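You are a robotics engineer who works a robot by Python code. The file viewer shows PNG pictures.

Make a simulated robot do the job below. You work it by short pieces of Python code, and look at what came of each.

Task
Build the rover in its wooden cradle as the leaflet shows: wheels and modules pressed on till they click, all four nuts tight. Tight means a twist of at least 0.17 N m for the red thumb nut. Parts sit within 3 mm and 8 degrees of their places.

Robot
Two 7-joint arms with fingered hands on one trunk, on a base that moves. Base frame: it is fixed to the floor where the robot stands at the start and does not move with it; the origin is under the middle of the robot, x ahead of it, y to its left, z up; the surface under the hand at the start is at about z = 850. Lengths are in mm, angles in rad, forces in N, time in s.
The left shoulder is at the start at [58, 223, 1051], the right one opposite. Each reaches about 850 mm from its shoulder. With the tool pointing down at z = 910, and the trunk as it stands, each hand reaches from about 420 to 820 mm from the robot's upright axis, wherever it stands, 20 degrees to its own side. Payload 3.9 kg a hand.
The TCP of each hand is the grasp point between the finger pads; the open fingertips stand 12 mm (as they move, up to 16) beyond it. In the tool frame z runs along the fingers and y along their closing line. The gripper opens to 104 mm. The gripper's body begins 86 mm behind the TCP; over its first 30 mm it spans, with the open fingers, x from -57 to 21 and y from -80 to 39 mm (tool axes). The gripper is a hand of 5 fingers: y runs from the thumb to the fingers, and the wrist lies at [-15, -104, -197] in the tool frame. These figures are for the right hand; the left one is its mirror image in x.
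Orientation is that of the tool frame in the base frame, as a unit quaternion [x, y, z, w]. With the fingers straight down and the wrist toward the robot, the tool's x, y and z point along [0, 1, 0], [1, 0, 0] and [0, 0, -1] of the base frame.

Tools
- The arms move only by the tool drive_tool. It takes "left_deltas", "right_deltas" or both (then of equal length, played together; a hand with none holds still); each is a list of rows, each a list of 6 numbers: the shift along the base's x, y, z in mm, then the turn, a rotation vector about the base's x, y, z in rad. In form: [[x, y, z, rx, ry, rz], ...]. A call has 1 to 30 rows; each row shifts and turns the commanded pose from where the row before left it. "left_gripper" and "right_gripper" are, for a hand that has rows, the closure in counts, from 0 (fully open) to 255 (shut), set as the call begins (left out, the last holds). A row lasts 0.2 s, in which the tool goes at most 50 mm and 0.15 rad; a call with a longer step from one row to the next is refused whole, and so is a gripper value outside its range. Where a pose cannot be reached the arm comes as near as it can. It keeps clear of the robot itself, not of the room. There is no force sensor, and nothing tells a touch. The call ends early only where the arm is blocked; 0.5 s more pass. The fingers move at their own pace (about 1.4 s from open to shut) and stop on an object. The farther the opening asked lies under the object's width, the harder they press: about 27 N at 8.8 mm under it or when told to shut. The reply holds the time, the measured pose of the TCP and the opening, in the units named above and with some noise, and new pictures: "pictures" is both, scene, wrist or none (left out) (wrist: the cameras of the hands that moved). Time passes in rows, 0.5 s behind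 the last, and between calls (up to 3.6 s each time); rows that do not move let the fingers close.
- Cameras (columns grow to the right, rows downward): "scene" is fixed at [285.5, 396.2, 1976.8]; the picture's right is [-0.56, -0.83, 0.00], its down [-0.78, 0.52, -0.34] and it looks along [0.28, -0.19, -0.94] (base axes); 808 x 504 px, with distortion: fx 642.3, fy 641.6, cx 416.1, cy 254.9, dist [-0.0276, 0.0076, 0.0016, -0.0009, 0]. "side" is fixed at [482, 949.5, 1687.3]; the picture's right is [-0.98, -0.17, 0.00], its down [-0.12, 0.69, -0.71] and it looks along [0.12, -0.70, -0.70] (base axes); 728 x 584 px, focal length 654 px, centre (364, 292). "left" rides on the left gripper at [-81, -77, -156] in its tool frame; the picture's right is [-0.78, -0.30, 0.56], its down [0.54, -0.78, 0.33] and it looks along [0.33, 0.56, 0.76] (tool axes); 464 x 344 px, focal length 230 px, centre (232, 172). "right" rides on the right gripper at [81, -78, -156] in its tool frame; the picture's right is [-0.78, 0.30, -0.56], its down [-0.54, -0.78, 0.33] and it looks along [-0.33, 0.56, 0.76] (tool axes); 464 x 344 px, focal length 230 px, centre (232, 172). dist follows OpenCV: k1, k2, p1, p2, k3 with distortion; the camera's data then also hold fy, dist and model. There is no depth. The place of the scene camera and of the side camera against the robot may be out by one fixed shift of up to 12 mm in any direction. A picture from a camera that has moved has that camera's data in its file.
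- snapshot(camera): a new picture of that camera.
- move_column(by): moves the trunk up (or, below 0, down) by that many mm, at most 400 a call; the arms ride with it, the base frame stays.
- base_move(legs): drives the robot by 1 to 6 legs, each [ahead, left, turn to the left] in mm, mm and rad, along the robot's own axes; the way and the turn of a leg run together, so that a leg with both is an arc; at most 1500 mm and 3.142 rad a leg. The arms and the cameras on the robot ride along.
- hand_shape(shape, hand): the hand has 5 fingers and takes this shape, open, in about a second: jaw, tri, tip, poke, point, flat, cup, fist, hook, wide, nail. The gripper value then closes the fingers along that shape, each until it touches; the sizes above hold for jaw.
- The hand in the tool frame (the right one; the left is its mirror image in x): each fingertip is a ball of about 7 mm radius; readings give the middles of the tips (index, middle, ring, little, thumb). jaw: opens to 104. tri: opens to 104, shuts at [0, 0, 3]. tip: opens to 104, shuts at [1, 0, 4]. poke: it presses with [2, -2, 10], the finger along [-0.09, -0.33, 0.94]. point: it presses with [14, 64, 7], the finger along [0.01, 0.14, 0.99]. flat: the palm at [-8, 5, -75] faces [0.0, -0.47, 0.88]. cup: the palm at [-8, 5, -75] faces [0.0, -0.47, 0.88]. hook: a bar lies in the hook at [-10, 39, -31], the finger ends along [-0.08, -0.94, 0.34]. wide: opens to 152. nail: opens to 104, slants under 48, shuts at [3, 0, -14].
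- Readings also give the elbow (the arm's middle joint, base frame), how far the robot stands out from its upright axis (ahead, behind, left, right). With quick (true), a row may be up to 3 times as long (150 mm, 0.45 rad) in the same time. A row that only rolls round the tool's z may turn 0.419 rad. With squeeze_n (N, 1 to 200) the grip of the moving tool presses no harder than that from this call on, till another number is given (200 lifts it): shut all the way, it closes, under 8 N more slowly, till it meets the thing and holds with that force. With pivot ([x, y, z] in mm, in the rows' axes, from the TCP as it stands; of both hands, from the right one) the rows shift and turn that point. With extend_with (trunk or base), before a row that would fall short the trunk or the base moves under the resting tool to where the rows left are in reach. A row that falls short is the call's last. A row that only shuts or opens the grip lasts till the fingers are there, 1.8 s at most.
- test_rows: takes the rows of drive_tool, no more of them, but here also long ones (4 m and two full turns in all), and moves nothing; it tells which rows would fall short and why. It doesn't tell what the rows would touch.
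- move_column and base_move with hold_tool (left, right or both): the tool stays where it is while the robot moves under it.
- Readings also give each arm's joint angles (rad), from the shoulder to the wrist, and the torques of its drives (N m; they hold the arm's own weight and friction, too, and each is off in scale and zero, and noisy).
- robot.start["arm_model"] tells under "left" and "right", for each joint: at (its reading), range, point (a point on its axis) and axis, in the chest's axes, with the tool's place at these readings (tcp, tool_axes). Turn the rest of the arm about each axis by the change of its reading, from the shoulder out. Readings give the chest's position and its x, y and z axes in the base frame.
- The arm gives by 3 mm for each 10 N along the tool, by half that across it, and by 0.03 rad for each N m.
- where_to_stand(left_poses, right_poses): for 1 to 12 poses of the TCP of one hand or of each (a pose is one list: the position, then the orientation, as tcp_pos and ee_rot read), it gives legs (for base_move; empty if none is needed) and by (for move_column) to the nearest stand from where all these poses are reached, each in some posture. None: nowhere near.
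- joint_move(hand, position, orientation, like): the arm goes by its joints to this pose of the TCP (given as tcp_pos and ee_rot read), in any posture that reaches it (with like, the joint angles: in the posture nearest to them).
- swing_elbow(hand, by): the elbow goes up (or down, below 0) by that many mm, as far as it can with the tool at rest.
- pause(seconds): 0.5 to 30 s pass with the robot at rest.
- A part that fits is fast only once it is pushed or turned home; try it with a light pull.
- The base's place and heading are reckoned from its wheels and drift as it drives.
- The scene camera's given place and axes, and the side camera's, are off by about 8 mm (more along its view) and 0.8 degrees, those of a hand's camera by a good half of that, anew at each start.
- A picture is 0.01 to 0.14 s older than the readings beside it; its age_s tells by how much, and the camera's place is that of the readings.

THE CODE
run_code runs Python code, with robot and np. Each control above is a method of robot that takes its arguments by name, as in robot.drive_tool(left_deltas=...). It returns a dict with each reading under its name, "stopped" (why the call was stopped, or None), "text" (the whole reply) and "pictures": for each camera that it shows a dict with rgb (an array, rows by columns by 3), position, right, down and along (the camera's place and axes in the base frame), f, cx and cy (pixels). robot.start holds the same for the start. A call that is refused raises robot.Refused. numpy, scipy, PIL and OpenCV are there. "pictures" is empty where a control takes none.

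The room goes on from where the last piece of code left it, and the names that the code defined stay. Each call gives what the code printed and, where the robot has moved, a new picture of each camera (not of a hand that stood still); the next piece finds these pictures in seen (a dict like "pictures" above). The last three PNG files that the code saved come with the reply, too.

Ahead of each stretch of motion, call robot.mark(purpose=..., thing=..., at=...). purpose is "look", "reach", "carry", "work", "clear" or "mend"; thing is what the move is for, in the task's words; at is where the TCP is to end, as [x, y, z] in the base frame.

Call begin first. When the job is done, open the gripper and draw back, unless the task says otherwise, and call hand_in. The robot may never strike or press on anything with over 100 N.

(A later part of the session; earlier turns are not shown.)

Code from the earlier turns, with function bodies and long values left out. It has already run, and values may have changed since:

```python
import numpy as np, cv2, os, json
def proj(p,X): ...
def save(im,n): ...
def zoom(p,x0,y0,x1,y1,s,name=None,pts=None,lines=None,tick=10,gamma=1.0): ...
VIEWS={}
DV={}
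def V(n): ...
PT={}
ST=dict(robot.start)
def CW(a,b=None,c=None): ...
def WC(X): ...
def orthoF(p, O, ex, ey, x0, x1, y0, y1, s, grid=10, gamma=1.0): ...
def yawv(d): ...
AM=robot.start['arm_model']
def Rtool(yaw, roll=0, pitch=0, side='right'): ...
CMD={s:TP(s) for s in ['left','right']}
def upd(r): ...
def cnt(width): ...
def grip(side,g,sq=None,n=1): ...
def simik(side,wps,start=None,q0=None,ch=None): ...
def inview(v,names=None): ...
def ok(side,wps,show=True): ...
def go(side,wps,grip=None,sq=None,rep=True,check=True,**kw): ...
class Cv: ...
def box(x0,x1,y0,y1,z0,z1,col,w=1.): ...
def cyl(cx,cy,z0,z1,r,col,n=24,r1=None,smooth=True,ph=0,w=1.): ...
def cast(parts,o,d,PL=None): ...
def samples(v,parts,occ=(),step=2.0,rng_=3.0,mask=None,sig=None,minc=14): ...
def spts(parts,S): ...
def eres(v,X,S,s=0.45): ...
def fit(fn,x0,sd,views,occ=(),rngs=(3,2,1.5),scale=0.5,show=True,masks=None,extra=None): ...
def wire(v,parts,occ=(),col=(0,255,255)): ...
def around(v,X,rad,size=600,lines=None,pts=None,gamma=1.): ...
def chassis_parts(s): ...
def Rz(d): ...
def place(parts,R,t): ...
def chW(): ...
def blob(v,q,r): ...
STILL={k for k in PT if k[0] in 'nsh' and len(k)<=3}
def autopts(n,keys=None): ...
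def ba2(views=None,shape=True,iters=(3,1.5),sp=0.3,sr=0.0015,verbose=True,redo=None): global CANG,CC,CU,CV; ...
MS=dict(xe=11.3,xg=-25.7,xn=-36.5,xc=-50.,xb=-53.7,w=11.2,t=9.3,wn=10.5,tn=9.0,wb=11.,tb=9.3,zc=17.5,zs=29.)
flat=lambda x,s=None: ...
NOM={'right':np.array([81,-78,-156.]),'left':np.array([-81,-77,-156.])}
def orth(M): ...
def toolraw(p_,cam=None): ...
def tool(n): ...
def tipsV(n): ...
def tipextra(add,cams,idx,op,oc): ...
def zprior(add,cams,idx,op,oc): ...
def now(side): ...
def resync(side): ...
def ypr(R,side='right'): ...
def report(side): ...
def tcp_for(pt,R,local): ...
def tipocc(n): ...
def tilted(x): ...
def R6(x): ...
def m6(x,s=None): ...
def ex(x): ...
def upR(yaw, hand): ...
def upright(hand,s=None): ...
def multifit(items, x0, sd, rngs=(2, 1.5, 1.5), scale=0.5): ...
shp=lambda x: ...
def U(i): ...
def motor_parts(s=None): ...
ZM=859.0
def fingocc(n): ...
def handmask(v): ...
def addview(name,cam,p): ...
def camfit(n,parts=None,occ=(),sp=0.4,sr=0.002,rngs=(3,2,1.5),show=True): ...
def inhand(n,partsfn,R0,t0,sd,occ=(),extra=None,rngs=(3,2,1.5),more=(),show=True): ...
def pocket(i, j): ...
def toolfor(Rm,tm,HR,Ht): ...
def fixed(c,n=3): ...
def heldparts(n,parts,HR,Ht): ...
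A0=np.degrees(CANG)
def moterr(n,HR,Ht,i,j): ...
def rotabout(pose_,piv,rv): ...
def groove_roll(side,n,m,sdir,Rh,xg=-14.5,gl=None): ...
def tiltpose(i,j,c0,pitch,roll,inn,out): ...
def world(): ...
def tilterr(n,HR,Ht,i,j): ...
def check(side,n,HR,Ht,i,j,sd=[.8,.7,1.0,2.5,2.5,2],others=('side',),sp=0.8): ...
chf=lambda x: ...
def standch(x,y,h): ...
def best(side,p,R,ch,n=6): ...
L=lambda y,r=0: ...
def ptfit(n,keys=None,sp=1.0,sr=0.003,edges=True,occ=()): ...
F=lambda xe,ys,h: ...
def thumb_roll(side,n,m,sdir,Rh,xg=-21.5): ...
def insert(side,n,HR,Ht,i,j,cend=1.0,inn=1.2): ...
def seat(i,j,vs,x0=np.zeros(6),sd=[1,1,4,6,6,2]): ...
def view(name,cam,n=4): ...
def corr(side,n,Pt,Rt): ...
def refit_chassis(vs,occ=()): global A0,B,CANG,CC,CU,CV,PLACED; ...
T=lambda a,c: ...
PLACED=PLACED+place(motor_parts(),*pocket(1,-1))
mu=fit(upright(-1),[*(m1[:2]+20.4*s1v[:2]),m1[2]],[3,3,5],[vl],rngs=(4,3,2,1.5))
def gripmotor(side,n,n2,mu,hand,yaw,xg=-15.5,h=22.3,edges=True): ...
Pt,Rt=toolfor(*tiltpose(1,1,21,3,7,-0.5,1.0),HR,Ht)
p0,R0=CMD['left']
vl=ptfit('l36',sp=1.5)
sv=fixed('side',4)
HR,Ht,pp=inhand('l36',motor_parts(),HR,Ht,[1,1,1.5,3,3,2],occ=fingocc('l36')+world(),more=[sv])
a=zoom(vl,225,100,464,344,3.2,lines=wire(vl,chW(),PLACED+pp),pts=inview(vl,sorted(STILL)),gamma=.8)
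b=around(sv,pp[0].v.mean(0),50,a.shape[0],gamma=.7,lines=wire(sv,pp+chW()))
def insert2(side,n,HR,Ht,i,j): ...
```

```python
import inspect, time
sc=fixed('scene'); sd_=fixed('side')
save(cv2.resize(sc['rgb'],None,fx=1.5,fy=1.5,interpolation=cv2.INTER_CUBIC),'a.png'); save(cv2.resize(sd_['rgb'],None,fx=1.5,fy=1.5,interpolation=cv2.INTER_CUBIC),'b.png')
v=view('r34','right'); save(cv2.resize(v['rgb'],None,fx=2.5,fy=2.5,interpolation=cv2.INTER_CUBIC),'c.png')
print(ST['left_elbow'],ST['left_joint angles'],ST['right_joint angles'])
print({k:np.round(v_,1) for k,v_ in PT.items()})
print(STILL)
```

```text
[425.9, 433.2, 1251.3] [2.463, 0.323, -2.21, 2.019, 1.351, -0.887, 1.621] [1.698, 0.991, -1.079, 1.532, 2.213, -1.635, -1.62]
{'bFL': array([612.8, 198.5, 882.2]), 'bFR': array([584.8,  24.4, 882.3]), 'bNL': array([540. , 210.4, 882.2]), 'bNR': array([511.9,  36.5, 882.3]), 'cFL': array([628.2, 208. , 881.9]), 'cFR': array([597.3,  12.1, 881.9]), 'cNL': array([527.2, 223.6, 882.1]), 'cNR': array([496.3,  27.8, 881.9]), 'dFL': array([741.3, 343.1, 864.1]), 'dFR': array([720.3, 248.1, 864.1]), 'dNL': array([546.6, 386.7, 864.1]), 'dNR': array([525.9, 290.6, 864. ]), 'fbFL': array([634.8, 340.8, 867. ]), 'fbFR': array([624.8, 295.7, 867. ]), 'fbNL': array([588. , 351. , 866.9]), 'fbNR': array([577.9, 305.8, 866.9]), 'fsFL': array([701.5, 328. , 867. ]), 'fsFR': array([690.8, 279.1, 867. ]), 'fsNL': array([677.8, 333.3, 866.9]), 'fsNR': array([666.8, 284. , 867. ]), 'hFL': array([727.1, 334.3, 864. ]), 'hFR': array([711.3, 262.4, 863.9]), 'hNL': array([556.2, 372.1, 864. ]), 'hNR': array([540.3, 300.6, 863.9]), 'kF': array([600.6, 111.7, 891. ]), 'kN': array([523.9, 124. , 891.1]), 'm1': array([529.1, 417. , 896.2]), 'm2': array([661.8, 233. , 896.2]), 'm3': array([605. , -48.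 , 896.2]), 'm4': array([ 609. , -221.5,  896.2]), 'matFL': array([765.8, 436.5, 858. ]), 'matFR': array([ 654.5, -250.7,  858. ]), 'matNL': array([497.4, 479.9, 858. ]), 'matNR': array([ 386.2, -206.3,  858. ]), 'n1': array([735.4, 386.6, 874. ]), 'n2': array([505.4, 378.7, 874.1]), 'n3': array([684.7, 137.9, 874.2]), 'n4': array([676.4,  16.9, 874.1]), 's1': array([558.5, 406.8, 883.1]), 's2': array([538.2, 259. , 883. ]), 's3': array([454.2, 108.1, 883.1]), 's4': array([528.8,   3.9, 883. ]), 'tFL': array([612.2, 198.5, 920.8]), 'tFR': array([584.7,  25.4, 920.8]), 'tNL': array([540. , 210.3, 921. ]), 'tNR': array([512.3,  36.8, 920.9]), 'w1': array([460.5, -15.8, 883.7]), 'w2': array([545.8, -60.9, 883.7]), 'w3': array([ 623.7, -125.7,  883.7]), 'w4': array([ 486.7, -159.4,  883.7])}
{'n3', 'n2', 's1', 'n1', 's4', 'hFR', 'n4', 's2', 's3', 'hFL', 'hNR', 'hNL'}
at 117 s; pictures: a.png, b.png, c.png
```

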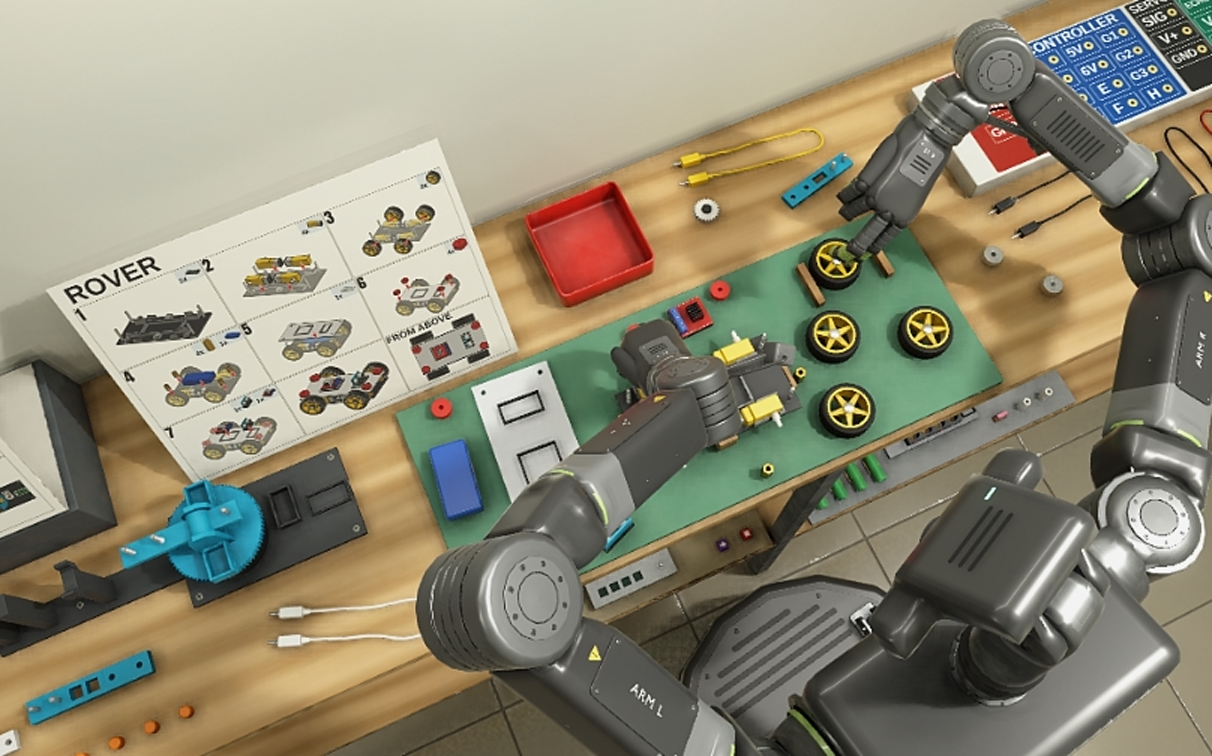

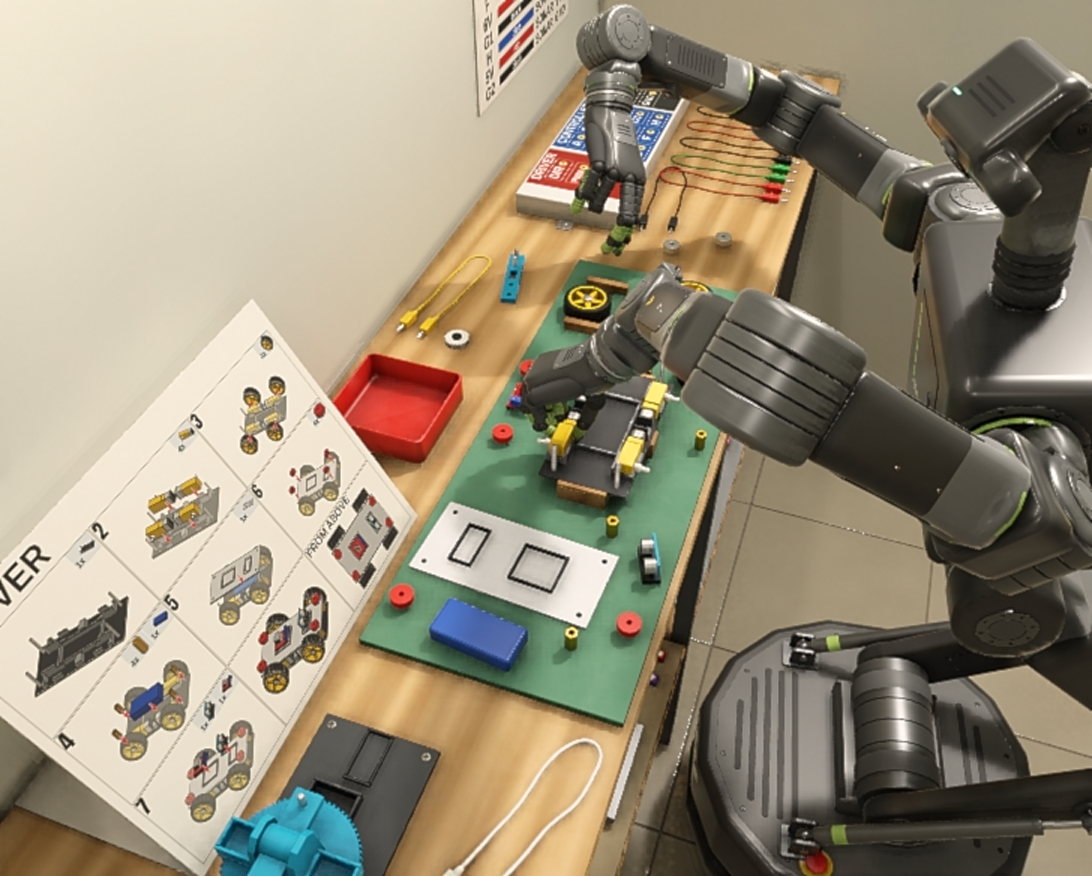

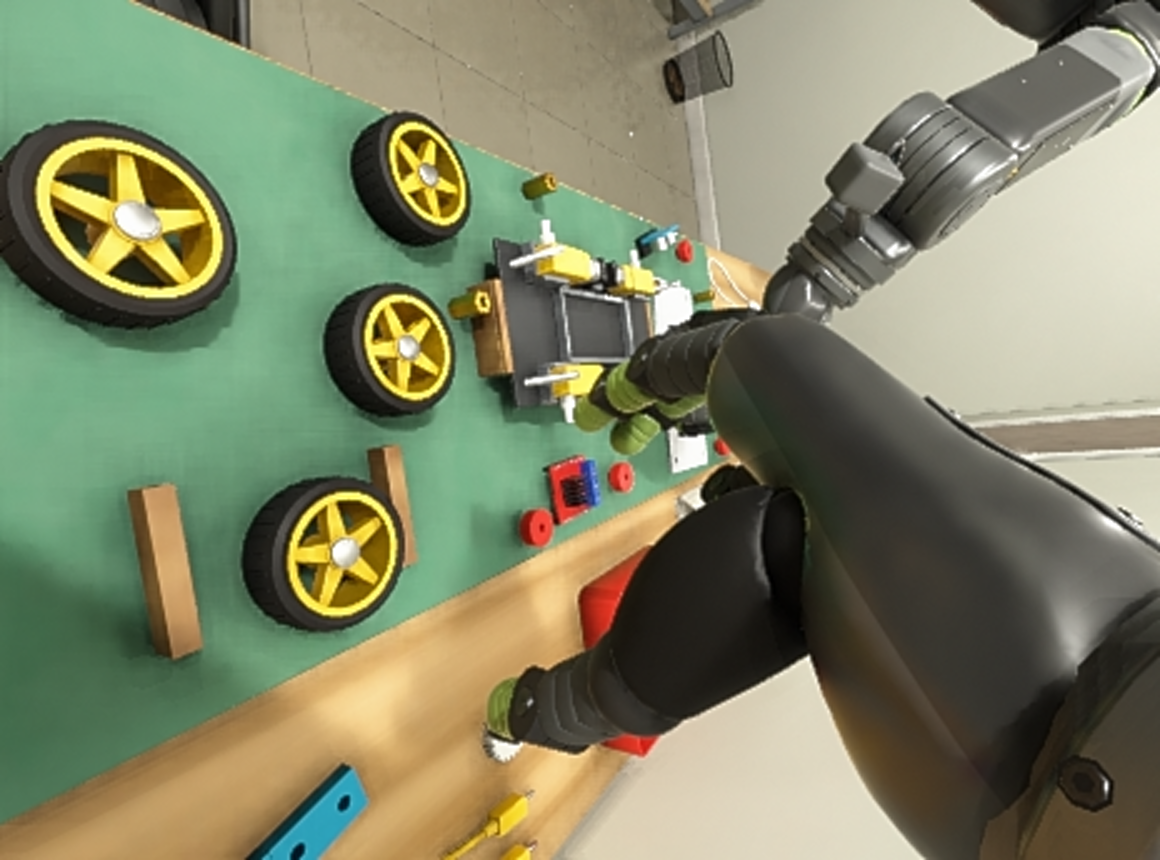

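```python
pc,Rc=CMD['left']
def campose(side,p,R):
    return p+R@NOM[side]
def fakecam(side,p,R,base=None):
    v=dict(base or V('l37' if side=='left' else 'r34')); p0,R0=tool('l37' if side=='left' else 'r34'); D=R@R0.T
    v['position']=p+D@(v['position']-p0)
    for k in('right','down','along'): v[k]=D@v[k]
    return v
for yaw,roll,t in [(A0-25,45,(55,85,70)),(A0-30,40,(55,70,70)),(A0-35,40,(50,60,70)),(A0-20,35,(50,70,70)),(A0-30,30,(45,60,70))]:
    R=L(yaw,roll); p=CW(*t); v=fakecam('left',p,R)
    wps=[(pc+[0,0,2.5],Rc,3),(pc+[0,0,4],Rc,1.5),(pc+[0,0,35],Rc,2),(p,R)]
    print(yaw,roll,t,'cam',WC(v['position']).round(),'FRtip px',proj(v,CW(66,-61,11)).round(),'wheel top/bot',proj(v,[CW(70,-61,43),CW(70,-93,11)]).round().tolist(),ok('left',wps))
    simik('left',[(p,R)])
v=ptfit('r34')
save(np.hstack([around(v,PT['w3'],45,600,gamma=0.6),around(v,PT['w4'],45,600,gamma=0.6)]),'a.png')
save(np.hstack([around(v,PT['w2'],45,600,gamma=0.6),around(v,[669,65,870],45,600,gamma=0.6)]),'b.png')
```

```text
-35.279245399733156 45 (55, 85, 70) cam [-90. -33. 127.] FRtip px [[317.   4.]] wheel top/bot [[271.0, 1.0], [323.0, -59.0]] True
[630. 192. 954.] q [ 2.65  0.1  -2.31  2.09  1.16 -1.06  1.17] err 0.1 0.000 elbow [ 391.  360. 1304.] wrist [ 471.  147. 1104.]
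-40.279245399733156 40 (55, 70, 70) cam [-97. -30. 141.] FRtip px [[310.  42.]] wheel top/bot [[272.0, 38.0], [315.0, -7.0]] True
[627. 177. 954.] q [ 2.65  0.17 -2.29  2.09  1.16 -0.97  1.11] err 0.1 0.000 elbow [ 392.  380. 1302.] wrist [ 473.  156. 1115.]
-45.279245399733156 40 (50, 60, 70) cam [-110.  -27.  141.] FRtip px [[295.  61.]] wheel top/bot [[260.0, 58.0], [296.0, 18.0]] True
[621. 168. 954.] q [ 2.65  0.19 -2.28  2.13  1.11 -0.92  1.09] err 0.1 0.000 elbow [ 389.  386. 1303.] wrist [ 465.  161. 1115.]
-30.279245399733156 35 (50, 70, 70) cam [-80. -49. 155.] FRtip px [[334.  48.]] wheel top/bot [[297.0, 38.0], [349.0, -5.0]] True
[623. 178. 954.] q [ 2.63  0.15 -2.26  2.03  1.31 -1.03  1.16] err 0.0 0.000 elbow [ 394.  374. 1300.] wrist [ 482.  143. 1124.]
-40.279245399733156 30 (45, 60, 70) cam [-99. -27. 168.] FRtip px [[308.  73.]] wheel top/bot [[277.0, 63.0], [316.0, 33.0]] True
[616. 169. 954.] q [ 2.63  0.26 -2.25  2.08  1.27 -0.88  1.05] err 0.0 0.000 elbow [ 392.  410. 1295.] wrist [ 481.  171. 1132.]
ptfit r34 ['n3', 'n4', 's3', 's4'] edges 298 shift [0.04 1.61 0.23] rms 0.15
at 117 s; pictures: scene, side, a.png, b.png
```

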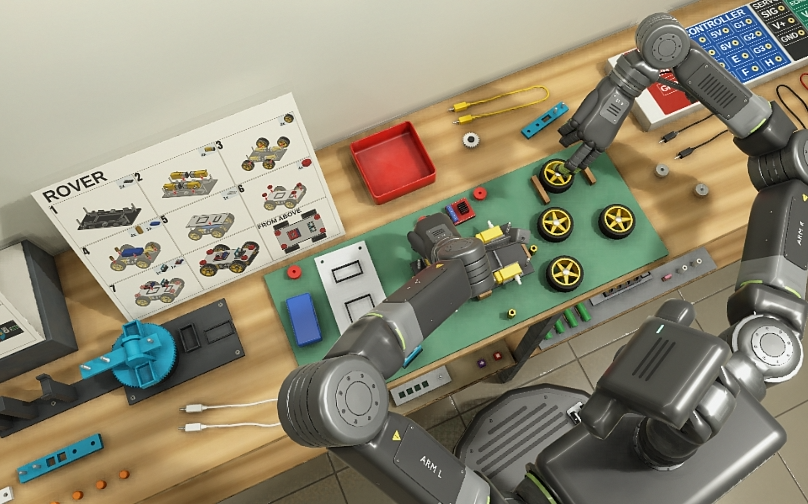

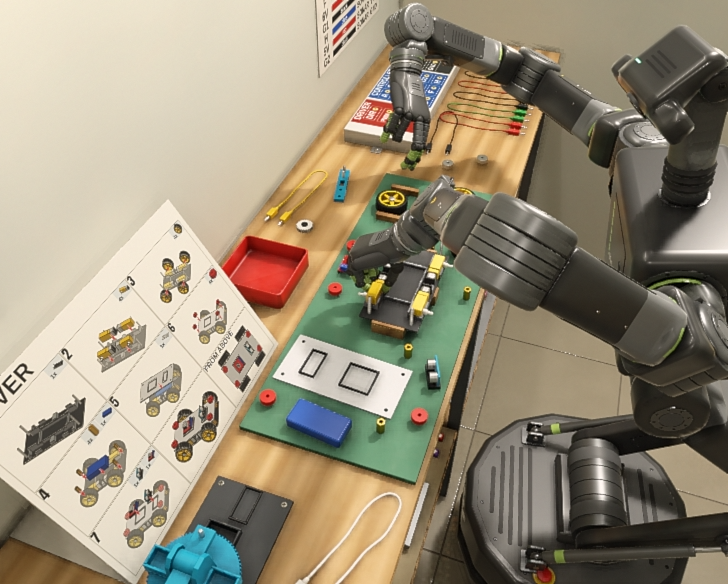

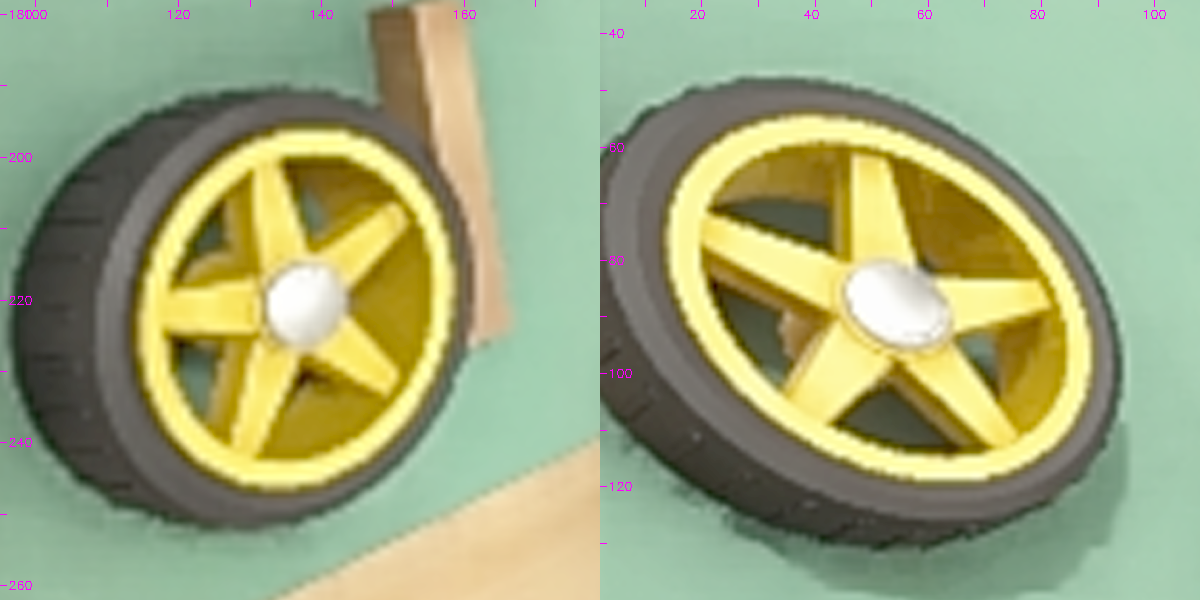

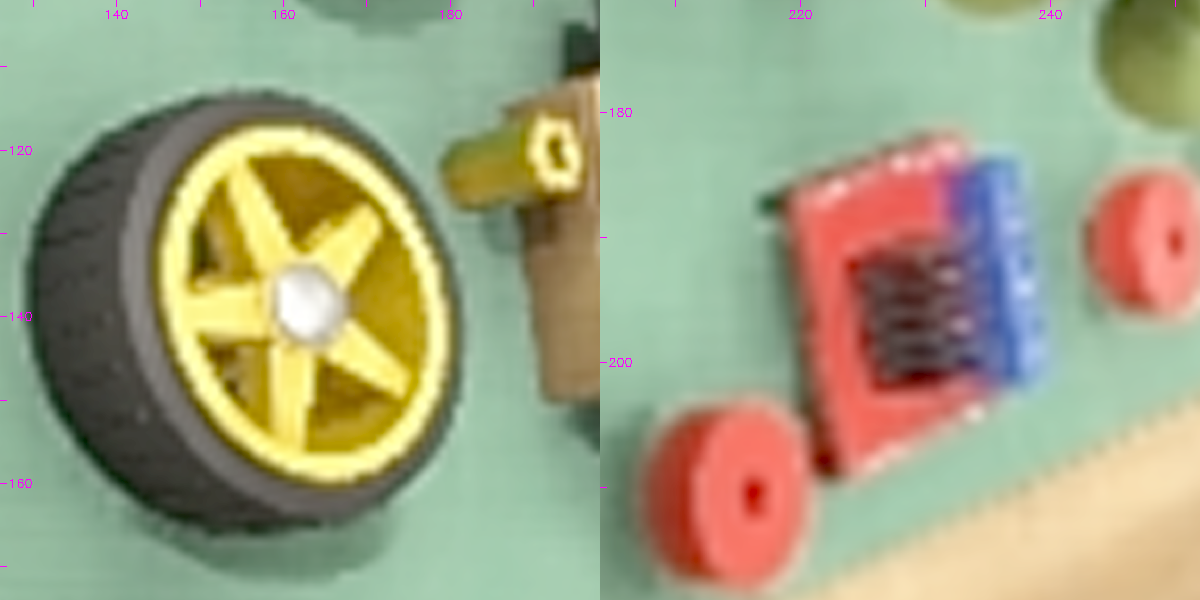

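```python
TY=(38,38,40); TY2=(60,58,60); YW=(270,225,50); YD=(130,100,10)
WS=dict(R=32.5,h=13.,ch=2.5,cr=2.5,ro=25.,ri=21.5,zr=13.,rc=6.,zc=12.)
def wheel_parts(s=None,n=48):
    s=s or WS  # z along the axis, 0 = middle, + = cap side
    return [cyl(0,0,-s['h']+s['ch'],s['h']-s['ch'],s['R'],TY,n),cyl(0,0,s['h']-s['ch'],s['h'],s['R'],TY,n,r1=s['R']-s['cr']),cyl(0,0,-s['h'],-s['h']+s['ch'],s['R']-s['cr'],TY,n,r1=s['R']),
            cyl(0,0,s['h']-.02,s['h']+.02,s['ro'],YW,n),cyl(0,0,s['h'],s['h']+.04,s['ri'],YD,n,w=0.6),cyl(0,0,s['h'],s['h']+.06,s['rc'],(250,250,330),24,w=0.0)]
v=V('r34'); sc=fixed('scene'); sd_=fixed('side')
keys=['R','h','ch','cr','ro','ri']
def mk(x):
    s=dict(WS); s.update(dict(zip(keys,x[:len(keys)]))); out=[]
    for i in range(4): out+=place(wheel_parts(s),np.eye(3),[x[6+2*i],x[7+2*i],ZM+s['h']+x[14]])
    return out
x0=[WS[k] for k in keys]+[c for k in('w1','w2','w3','w4') for c in PT[k][:2]]+[0]
x=fit(mk,x0,[1,1,1,1,1,1]+[2]*8+[0.5],[v,sc],rngs=(3,2,1.5))
pp=mk(x)
save(np.hstack([around(v,PT['w3'],45,600,gamma=0.6,lines=wire(v,pp)),around(v,PT['w4'],45,600,gamma=0.6,lines=wire(v,pp))]),'a.png')
save(np.hstack([around(v,PT['w2'],45,600,gamma=0.6,lines=wire(v,pp)),around(sc,PT['w2'],45,600,gamma=0.6,lines=wire(sc,pp))]),'b.png')
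```

```text
fit [  32.63   12.53    3.93    1.72   25.88   22.55  460.48  -15.55  545.81  -60.87  624.24 -125.87  486.9  -159.75    1.2 ] sd [0.07 0.13 0.28 0.13 0.05 0.07 0.1  0.12 0.09 0.11 0.09 0.09 0.06 0.06 0.23] [(1177, 0.13), (1042, 0.12)]
at 117 s; pictures: a.png, b.png
```

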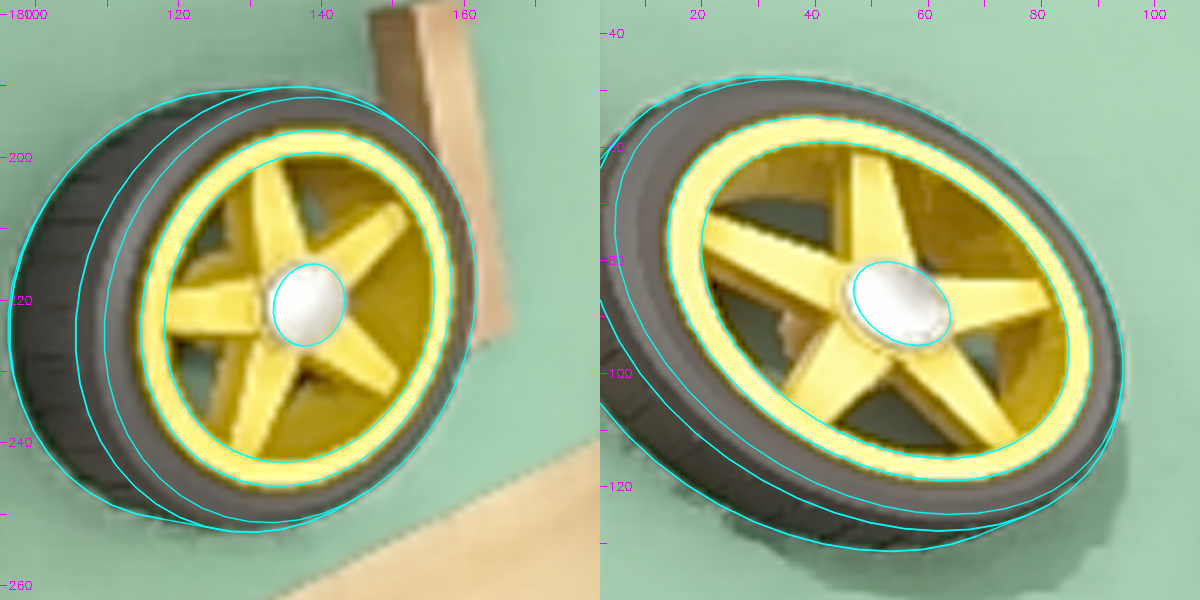

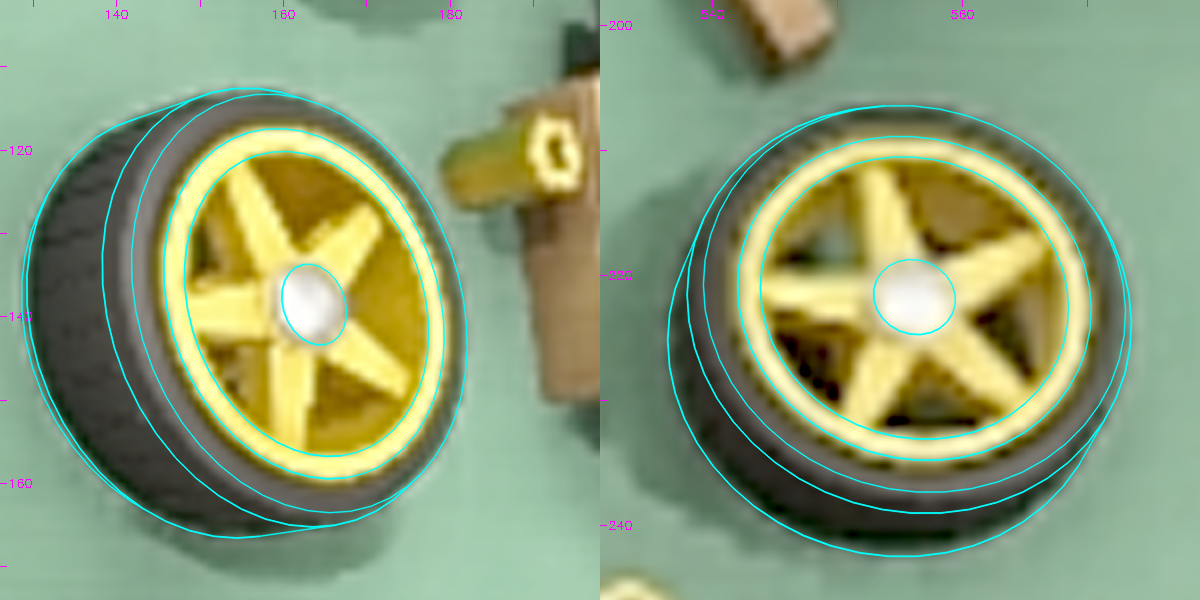

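```python
WS=dict(R=32.5,h=13.,ht=12.,ch=2.5,cr=2.0,ro=25.8,ri=22.6,rc=6.5)
def wheel_parts(s=None,n=48):
    s=s or WS; ht=s['ht']; h=s['h']  # z along the axis, 0 = middle, + = cap side
    return [cyl(0,0,-ht+s['ch'],ht-s['ch'],s['R'],TY,n),cyl(0,0,ht-s['ch'],ht,s['R'],TY,n,r1=s['R']-s['cr']),cyl(0,0,-ht,-ht+s['ch'],s['R']-s['cr'],TY,n,r1=s['R']),
            cyl(0,0,-h,h,s['ro'],YW,n),cyl(0,0,-h-.03,h+.03,s['ri'],YD,n,w=0.6)]
good=[]
for n in VIEWS:
    if VIEWS[n]['cam']=='right':
        v=V(n); uv=proj(v,[PT[k] for k in('w1','w2','w3','w4')]); m=handmask(v); c=0
        for u,k in zip(uv,('w1','w2','w3','w4')):
            if 20<u[0]<444 and 20<u[1]<324 and (PT[k]-v['position'])@v['along']>0 and m[int(u[1]),int(u[0])]==0: c+=1
        if c>=2: good.append((n,c,v['position'].round().tolist(),n in DV))
for g in good: print(g)
```

```text
('right0', 4, [360.0, 24.0, 1318.0], True)
('r1', 3, [451.0, -50.0, 1167.0], True)
('r2', 3, [507.0, -88.0, 1155.0], True)
('r4', 3, [501.0, -123.0, 1043.0], True)
('r14', 3, [499.0, -265.0, 1074.0], True)
('r15', 3, [482.0, -268.0, 1053.0], False)
('r16', 3, [482.0, -268.0, 1035.0], False)
('r17', 2, [438.0, 181.0, 1070.0], True)
('r20', 2, [449.0, 167.0, 1107.0], True)
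('r33', 4, [550.0, -262.0, 1106.0], True)
('r34', 4, [550.0, -262.0, 1107.0], True)
at 117 s; pictures: none, as the robot has not moved
```

```python
vs=[V('r34'),V('r14'),V('r4'),V('r2'),sc]
keys=['R','h','ht','ch','cr','ro','ri']; K=len(keys)
def mk(x):
    s=dict(WS); s.update(dict(zip(keys,x[:K]))); out=[]
    for i in range(4): out+=place(wheel_parts(s,32),np.eye(3),[x[K+2*i],x[K+1+2*i],ZM+s['h']+x[K+8]])
    return out
x0=[WS[k] for k in keys]+[460.48,-15.55,545.81,-60.87,624.24,-125.87,486.9,-159.75,0]
t0=time.time()
x=fit(mk,x0,[1,1,1,1,1,1,1]+[2]*8+[0.2],vs,rngs=(2,1.5))
print(time.time()-t0)
pp=mk(x); v=vs[0]
save(np.hstack([around(v,PT['w3'],45,600,gamma=0.6,lines=wire(v,pp)),around(v,PT['w2'],45,600,gamma=0.6,lines=wire(v,pp))]),'a.png')
save(np.hstack([around(V('r16'),PT['w2'],45,600,gamma=0.6),around(V('r16'),PT['w3'],45,600,gamma=0.6)]),'b.png')
```

```text
fit [  32.59   12.78   11.37    2.57    0.9    25.84   22.58  460.41  -15.43  545.69  -60.79  624.15 -125.84  487.02 -159.73    1.09] sd [0.03 0.07 0.18 0.21 0.12 0.03 0.04 0.04 0.05 0.04 0.05 0.06 0.06 0.03 0.03 0.11] [(1012, 0.19), (1013, 0.26), (1220, 0.2), (963, 0.22), (594, 0.13)]
3.8455729484558105
at 117 s; pictures: a.png, b.png
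```

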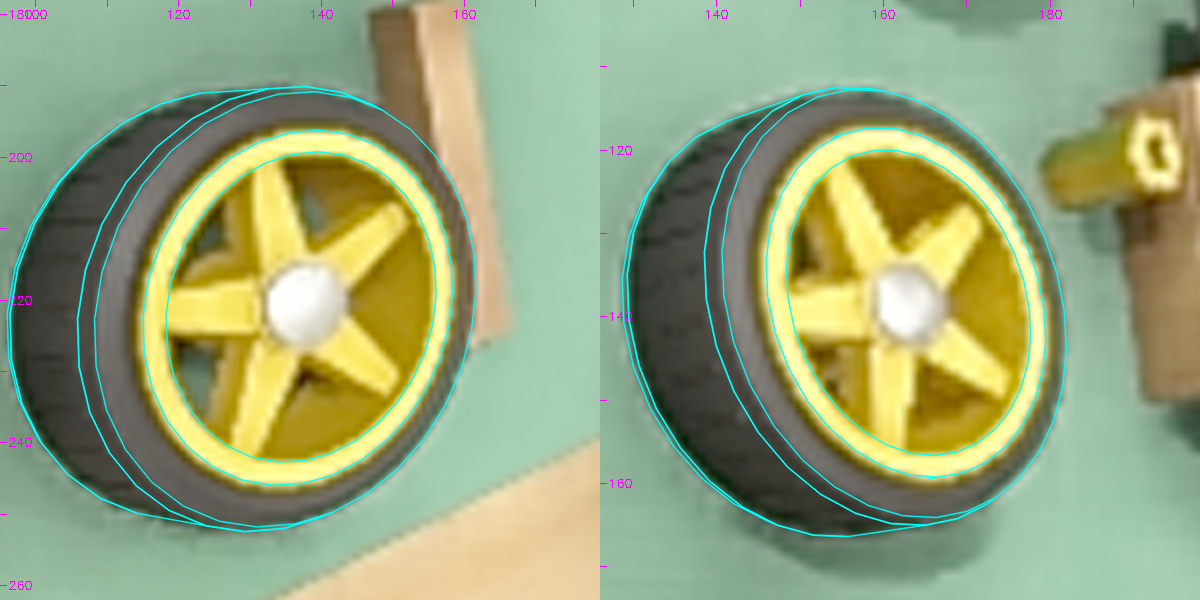

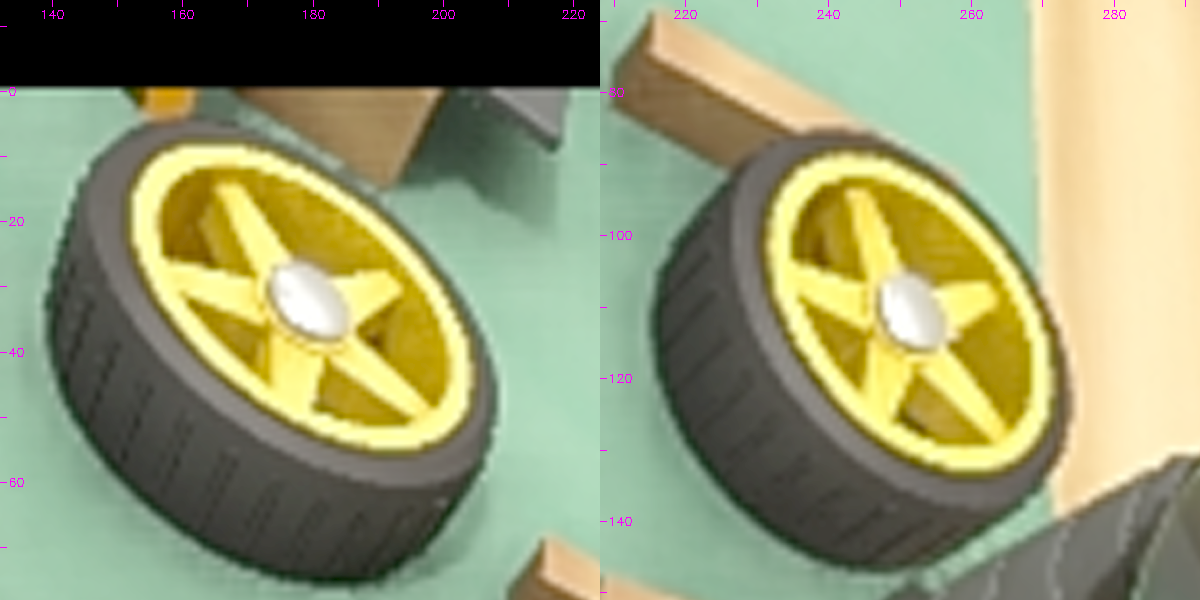

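```python
WS.update(R=32.55,h=12.8,ht=11.4,ch=2.4,cr=1.0,ro=25.84,ri=22.58); ZW=872.85
for k,q in zip(('w1','w2','w3','w4'),x[K:K+8].reshape(4,2)): PT[k]=np.r_[q,ZW+12.8]
res=[]; vb=V('l37'); pb,Rb=tool('l37'); ml=handmask(vb)
def fakeL(p,R):
    v=dict(vb); D=R@Rb.T; v['position']=p+D@(vb['position']-pb)
    for k in('right','down','along'): v[k]=D@vb[k]
    return v
tg=np.array([CW(66,-61,11),CW(68,-61,43),CW(68,-90,11),CW(68,-30,11),CW(68,-61,-20)])
for yaw in range(-70,-15,10):
  for roll in (30,40,50):
    for pit in(-20,-10,0,10):
      R=Rtool(A0+yaw,roll,pit,'left')
      for a in(40,60,80,100):
        for b in(50,70,90):
          for c in(60,75):
            p=CW(a,b,c); v=fakeL(p,R); uv=proj(v,tg)
            if uv[:,1].min()<8 or uv[:,0].max()>455 or uv[:,0].min()<8 or uv[:,1].max()>335: continue
            if ml[uv[:,1].astype(int),uv[:,0].astype(int)].any(): continue
            q=WC(v['position']); d=q-[66,-61,11]; D=np.linalg.norm(d)
            if q[2]<85: continue
            res.append((D*D/np.hypot(d[0],d[1])*((tg[0]-v['position'])@v['along']/D),yaw,roll,pit,a,b,c,q.round(),uv[0].round()))
res.sort(key=lambda r:r[0])
for r in res[:25]: print(r)
```

```text
(np.float64(165.62694178681994), -20, 40, -20, 100, 50, 60, array([-70., -36., 103.]), array([352.,  76.]))
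(np.float64(169.0225393474892), -20, 50, -20, 80, 50, 75, array([-92., -41.,  93.]), array([333.,  62.]))
(np.float64(173.2867019934634), -40, 50, -10, 100, 50, 60, array([-85.,  -3.,  91.]), array([299.,  53.]))
(np.float64(174.94291403659747), -30, 50, -10, 80, 50, 60, array([-93., -35.,  91.]), array([299.,  60.]))
(np.float64(175.70104003075988), -20, 50, -10, 60, 50, 60, array([-96., -63.,  91.]), array([299.,  61.]))
(np.float64(178.02549331659614), -20, 40, -20, 100, 50, 75, array([-70., -36., 118.]), array([373.,  80.]))
(np.float64(178.93741022275069), -20, 40, -10, 100, 50, 60, array([-53., -56., 119.]), array([357.,  79.]))
(np.float64(179.50188084425295), -30, 40, -20, 100, 50, 60, array([-82.,  -5., 103.]), array([335.,  72.]))
(np.float64(181.2877755419949), -20, 40, -20, 80, 50, 60, array([-90., -36., 103.]), array([333.,  78.]))
(np.float64(183.13643849496634), -40, 50, -10, 100, 50, 75, array([-85.,  -3., 106.]), array([320.,  52.]))
(np.float64(183.28276834749352), -20, 30, -20, 100, 70, 60, array([-67.,  -7., 126.]), array([385.,  66.]))
(np.float64(184.27957947868043), -40, 50, -20, 100, 50, 75, array([-93.,  24.,  93.]), array([320.,  59.]))
(np.float64(184.89706519697242), -30, 50, -10, 80, 50, 75, array([-93., -35., 106.]), array([319.,  59.]))
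(np.float64(185.1135227384914), -50, 50, 0, 100, 50, 60, array([-84.,   1., 102.]), array([285.,  51.]))
(np.float64(185.36268477268263), -30, 50, -20, 80, 50, 75, array([-105.,   -9.,   93.]), array([319.,  65.]))
(np.float64(185.64738780650964), -20, 50, -10, 60, 50, 75, array([-96., -63., 106.]), array([319.,  60.]))
(np.float64(186.07581118362515), -20, 50, -20, 60, 50, 75, array([-112.,  -41.,   93.]), array([319.,  66.]))
(np.float64(186.75179147948862), -40, 50, 0, 80, 50, 60, array([-93., -30., 102.]), array([285.,  57.]))
(np.float64(187.43096828938994), -30, 40, -10, 100, 50, 60, array([-69., -28., 119.]), array([337.,  69.]))
(np.float64(187.48296978762176), -30, 50, 0, 60, 50, 60, array([-97., -59., 102.]), array([285.,  59.]))
(np.float64(189.8056774336119), -20, 40, -10, 80, 50, 60, array([-73., -56., 119.]), array([335.,  76.]))
(np.float64(190.34151723849718), -50, 50, -10, 100, 50, 60, array([-92.,  30.,  91.]), array([287.,  58.]))
(np.float64(190.80821793974664), -30, 40, -20, 100, 50, 75, array([-82.,  -5., 118.]), array([354.,  76.]))
(np.float64(191.28942605366734), -40, 50, -10, 80, 50, 60, array([-105.,   -3.,   91.]), array([287.,  64.]))
(np.float64(191.31975577268457), -20, 50, -10, 40, 50, 60, array([-116.,  -63.,   91.]), array([287.,  61.]))
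at 117 s; pictures: none, as the robot has not moved
```

```python
pc,Rc=CMD['left']
Rl=Rtool(A0-30,40,-10,'left'); pl=CW(70,65,68)
wps=[(pc+[0,0,2.5],Rc,3),(pc+[0,0,4],Rc,1.5),(pc+[0,0,22],Rc,1.3),(pc+[3,2,48],Rc,1.2),(pl,Rl)]
print(ok('left',wps)); simik('left',wps[3:])
robot.mark(purpose='clear',thing='far left motor',at=pl.round().tolist())
go('left',wps,grip=cnt(34),ease=False)
v=view('l38','left')
PL3=list(PLACED)
v=camfit('l38',occ=PLACED+place(motor_parts(),*pocket(1,1)),sp=1.5,sr=0.004)
sc=fixed('scene'); sd_=fixed('side')
m=seat(1,1,[v,sc,sd_])
save(zoom(v,0,0,464,344,2.5,lines=wire(v,m,chW())),'a.png')
```

```text
True
[613. 151. 951.] q [ 2.54  0.36 -2.17  1.97  1.51 -0.91  1.47] err 0.0 0.000 elbow [ 407.  439. 1270.] wrist [ 515.  183. 1149.]
[641. 169. 952.] q [ 2.6   0.24 -2.31  2.15  0.85 -0.93  1.26] err 0.0 0.000 elbow [ 401.  404. 1289.] wrist [ 471.  180. 1097.]
left t=121.9 at [641.14 170.51 953.79] err [-0.19  1.35  1.63] rot err [ 0.15 -0.01 -0.01] read-cam [-1.34 -0.21  1.11] w 35.1 stop None
camfit l38 890 med 0.49 tool shift [-1.94  0.19  2.12]
fit [ 0.34 -0.44 -0.57  0.66 -1.69  1.06] sd [0.37 0.19 0.27 0.66 0.7  0.65] [(142, 0.31), (27, 0.65), (54, 0.26)]
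at 122 s; pictures: scene, left, side, a.png
```

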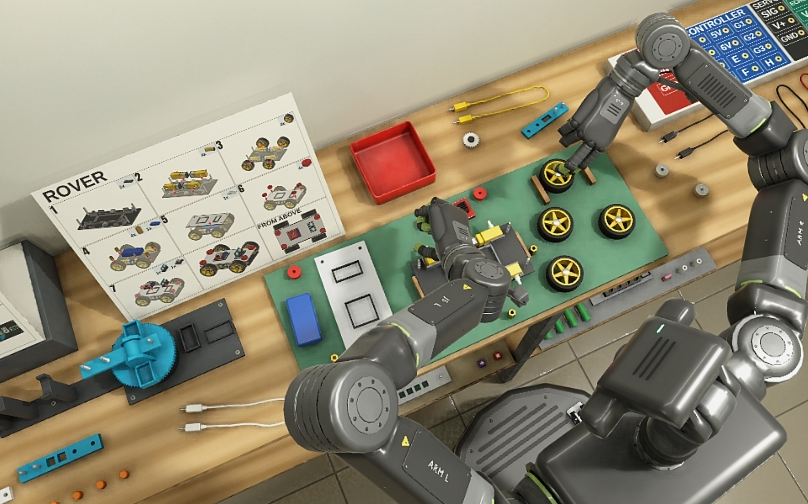

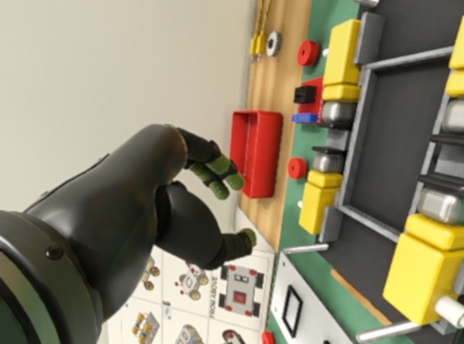

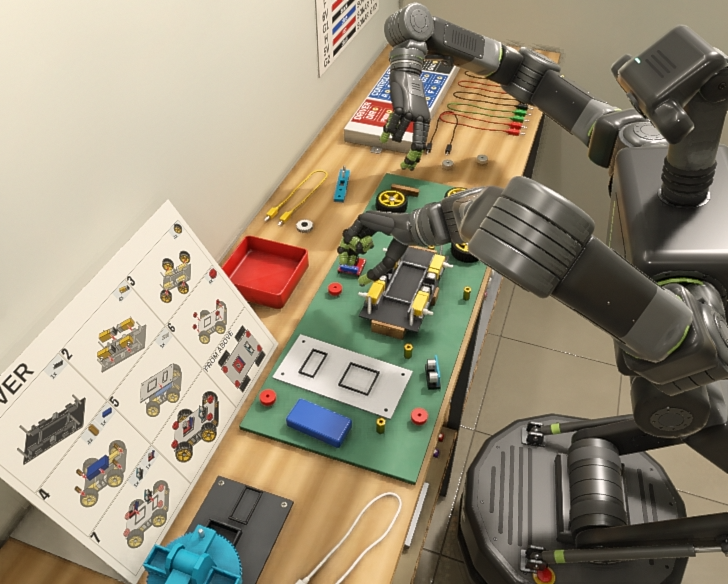

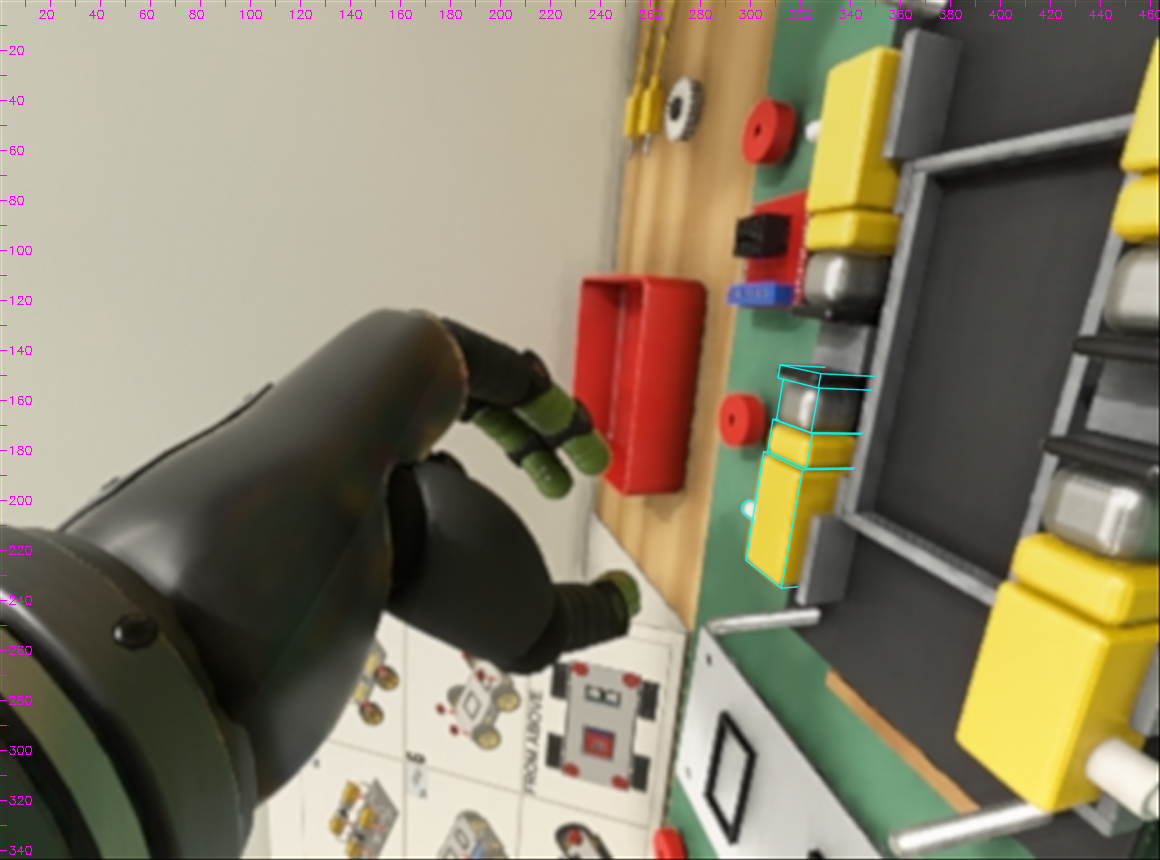

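```python
PLACED=PL3+place(motor_parts(),*pocket(1,1))
print(np.array(ST['right_fingertips']),ST['right_width'])
Rg=Rtool(148,45); LOC=np.array([0,0,3.])
pg=tcp_for([*PT['w3'][:2],ZW+1.5],Rg,LOC); Rp=Rtool(A0+90,-45)
wps=[(pg+[0,0,30],Rg),(pg,Rg),(pg+[0,0,60],Rg),(CW(85,-110,75),Rtool(110,0)),(CW(84,-61,50),Rp),(CW(84,-61,11),Rp),(CW(66,-61,11),Rp)]
print(ok('right',wps)); simik('right',wps)
print(np.array(AM['right']['range']))
v=V('r34'); T=pg+np.array(ST['right_fingertips'])@Rg.T; print(T)
save(orthoF(sc,[0,0,875],[0,-1,0],[1,0,0],20,240,500,720,4,grid=20),'a.png')
```

```text
[[  8.9  48.9   3.8]
 [ -9.2  49.3   4.2]
 [-24.8  -7.1 -55.1]
 [-36.7  -9.1 -61.2]
 [  0.5 -51.2   2.9]] 86.0
True
[ 623. -128.  906.] q [ 1.38  1.02 -1.02  1.45  2.32 -1.62 -2.37] err 0.0 0.000 elbow [ 358. -376.  996.] wrist [ 643. -292. 1057.]
[ 623. -128.  876.] q [ 1.33  1.02 -1.04  1.45  2.3  -1.58 -2.43] err 0.0 0.000 elbow [ 355. -376.  987.] wrist [ 643. -292. 1027.]
[ 623. -128.  936.] q [ 1.44  1.02 -1.01  1.44  2.34 -1.65 -2.31] err 0.0 0.000 elbow [ 363. -375. 1006.] wrist [ 643. -292. 1087.]
[625.  -6. 959.] q [ 1.78  0.64 -1.3   1.42  2.13 -1.57 -1.05] err 0.0 0.000 elbow [ 454. -287. 1067.] wrist [ 675.  -99. 1156.]
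[633.  43. 934.] q [ 1.68  0.41 -1.4   0.93  2.41 -1.67 -0.5 ] err 0.0 0.000 elbow [ 489. -217. 1038.] wrist [ 762.  -87. 1063.]
[633.  43. 895.] q [ 1.62  0.41 -1.41  0.93  2.39 -1.64 -0.56] err 0.0 0.000 elbow [ 488. -217. 1019.] wrist [ 761.  -87. 1024.]
[615.  46. 895.] q [ 1.61  0.46 -1.41  1.06  2.39 -1.58 -0.51] err 0.0 0.000 elbow [ 481. -234. 1016.] wrist [ 744.  -84. 1024.]
[[-1.15  2.97]
 [-0.4   2.57]
 [-2.57  2.57]
 [ 0.03  2.51]
 [-2.86  2.86]
 [-2.01  2.01]
 [-3.    3.  ]]
[[ 579.64 -104.78  867.49]
 [ 586.24  -93.48  880.01]
 [ 617.69 -149.57  932.97]
 [ 621.56 -147.15  945.7 ]
 [ 667.34 -153.33  874.07]]
at 122 s; pictures: scene, side, a.png
```

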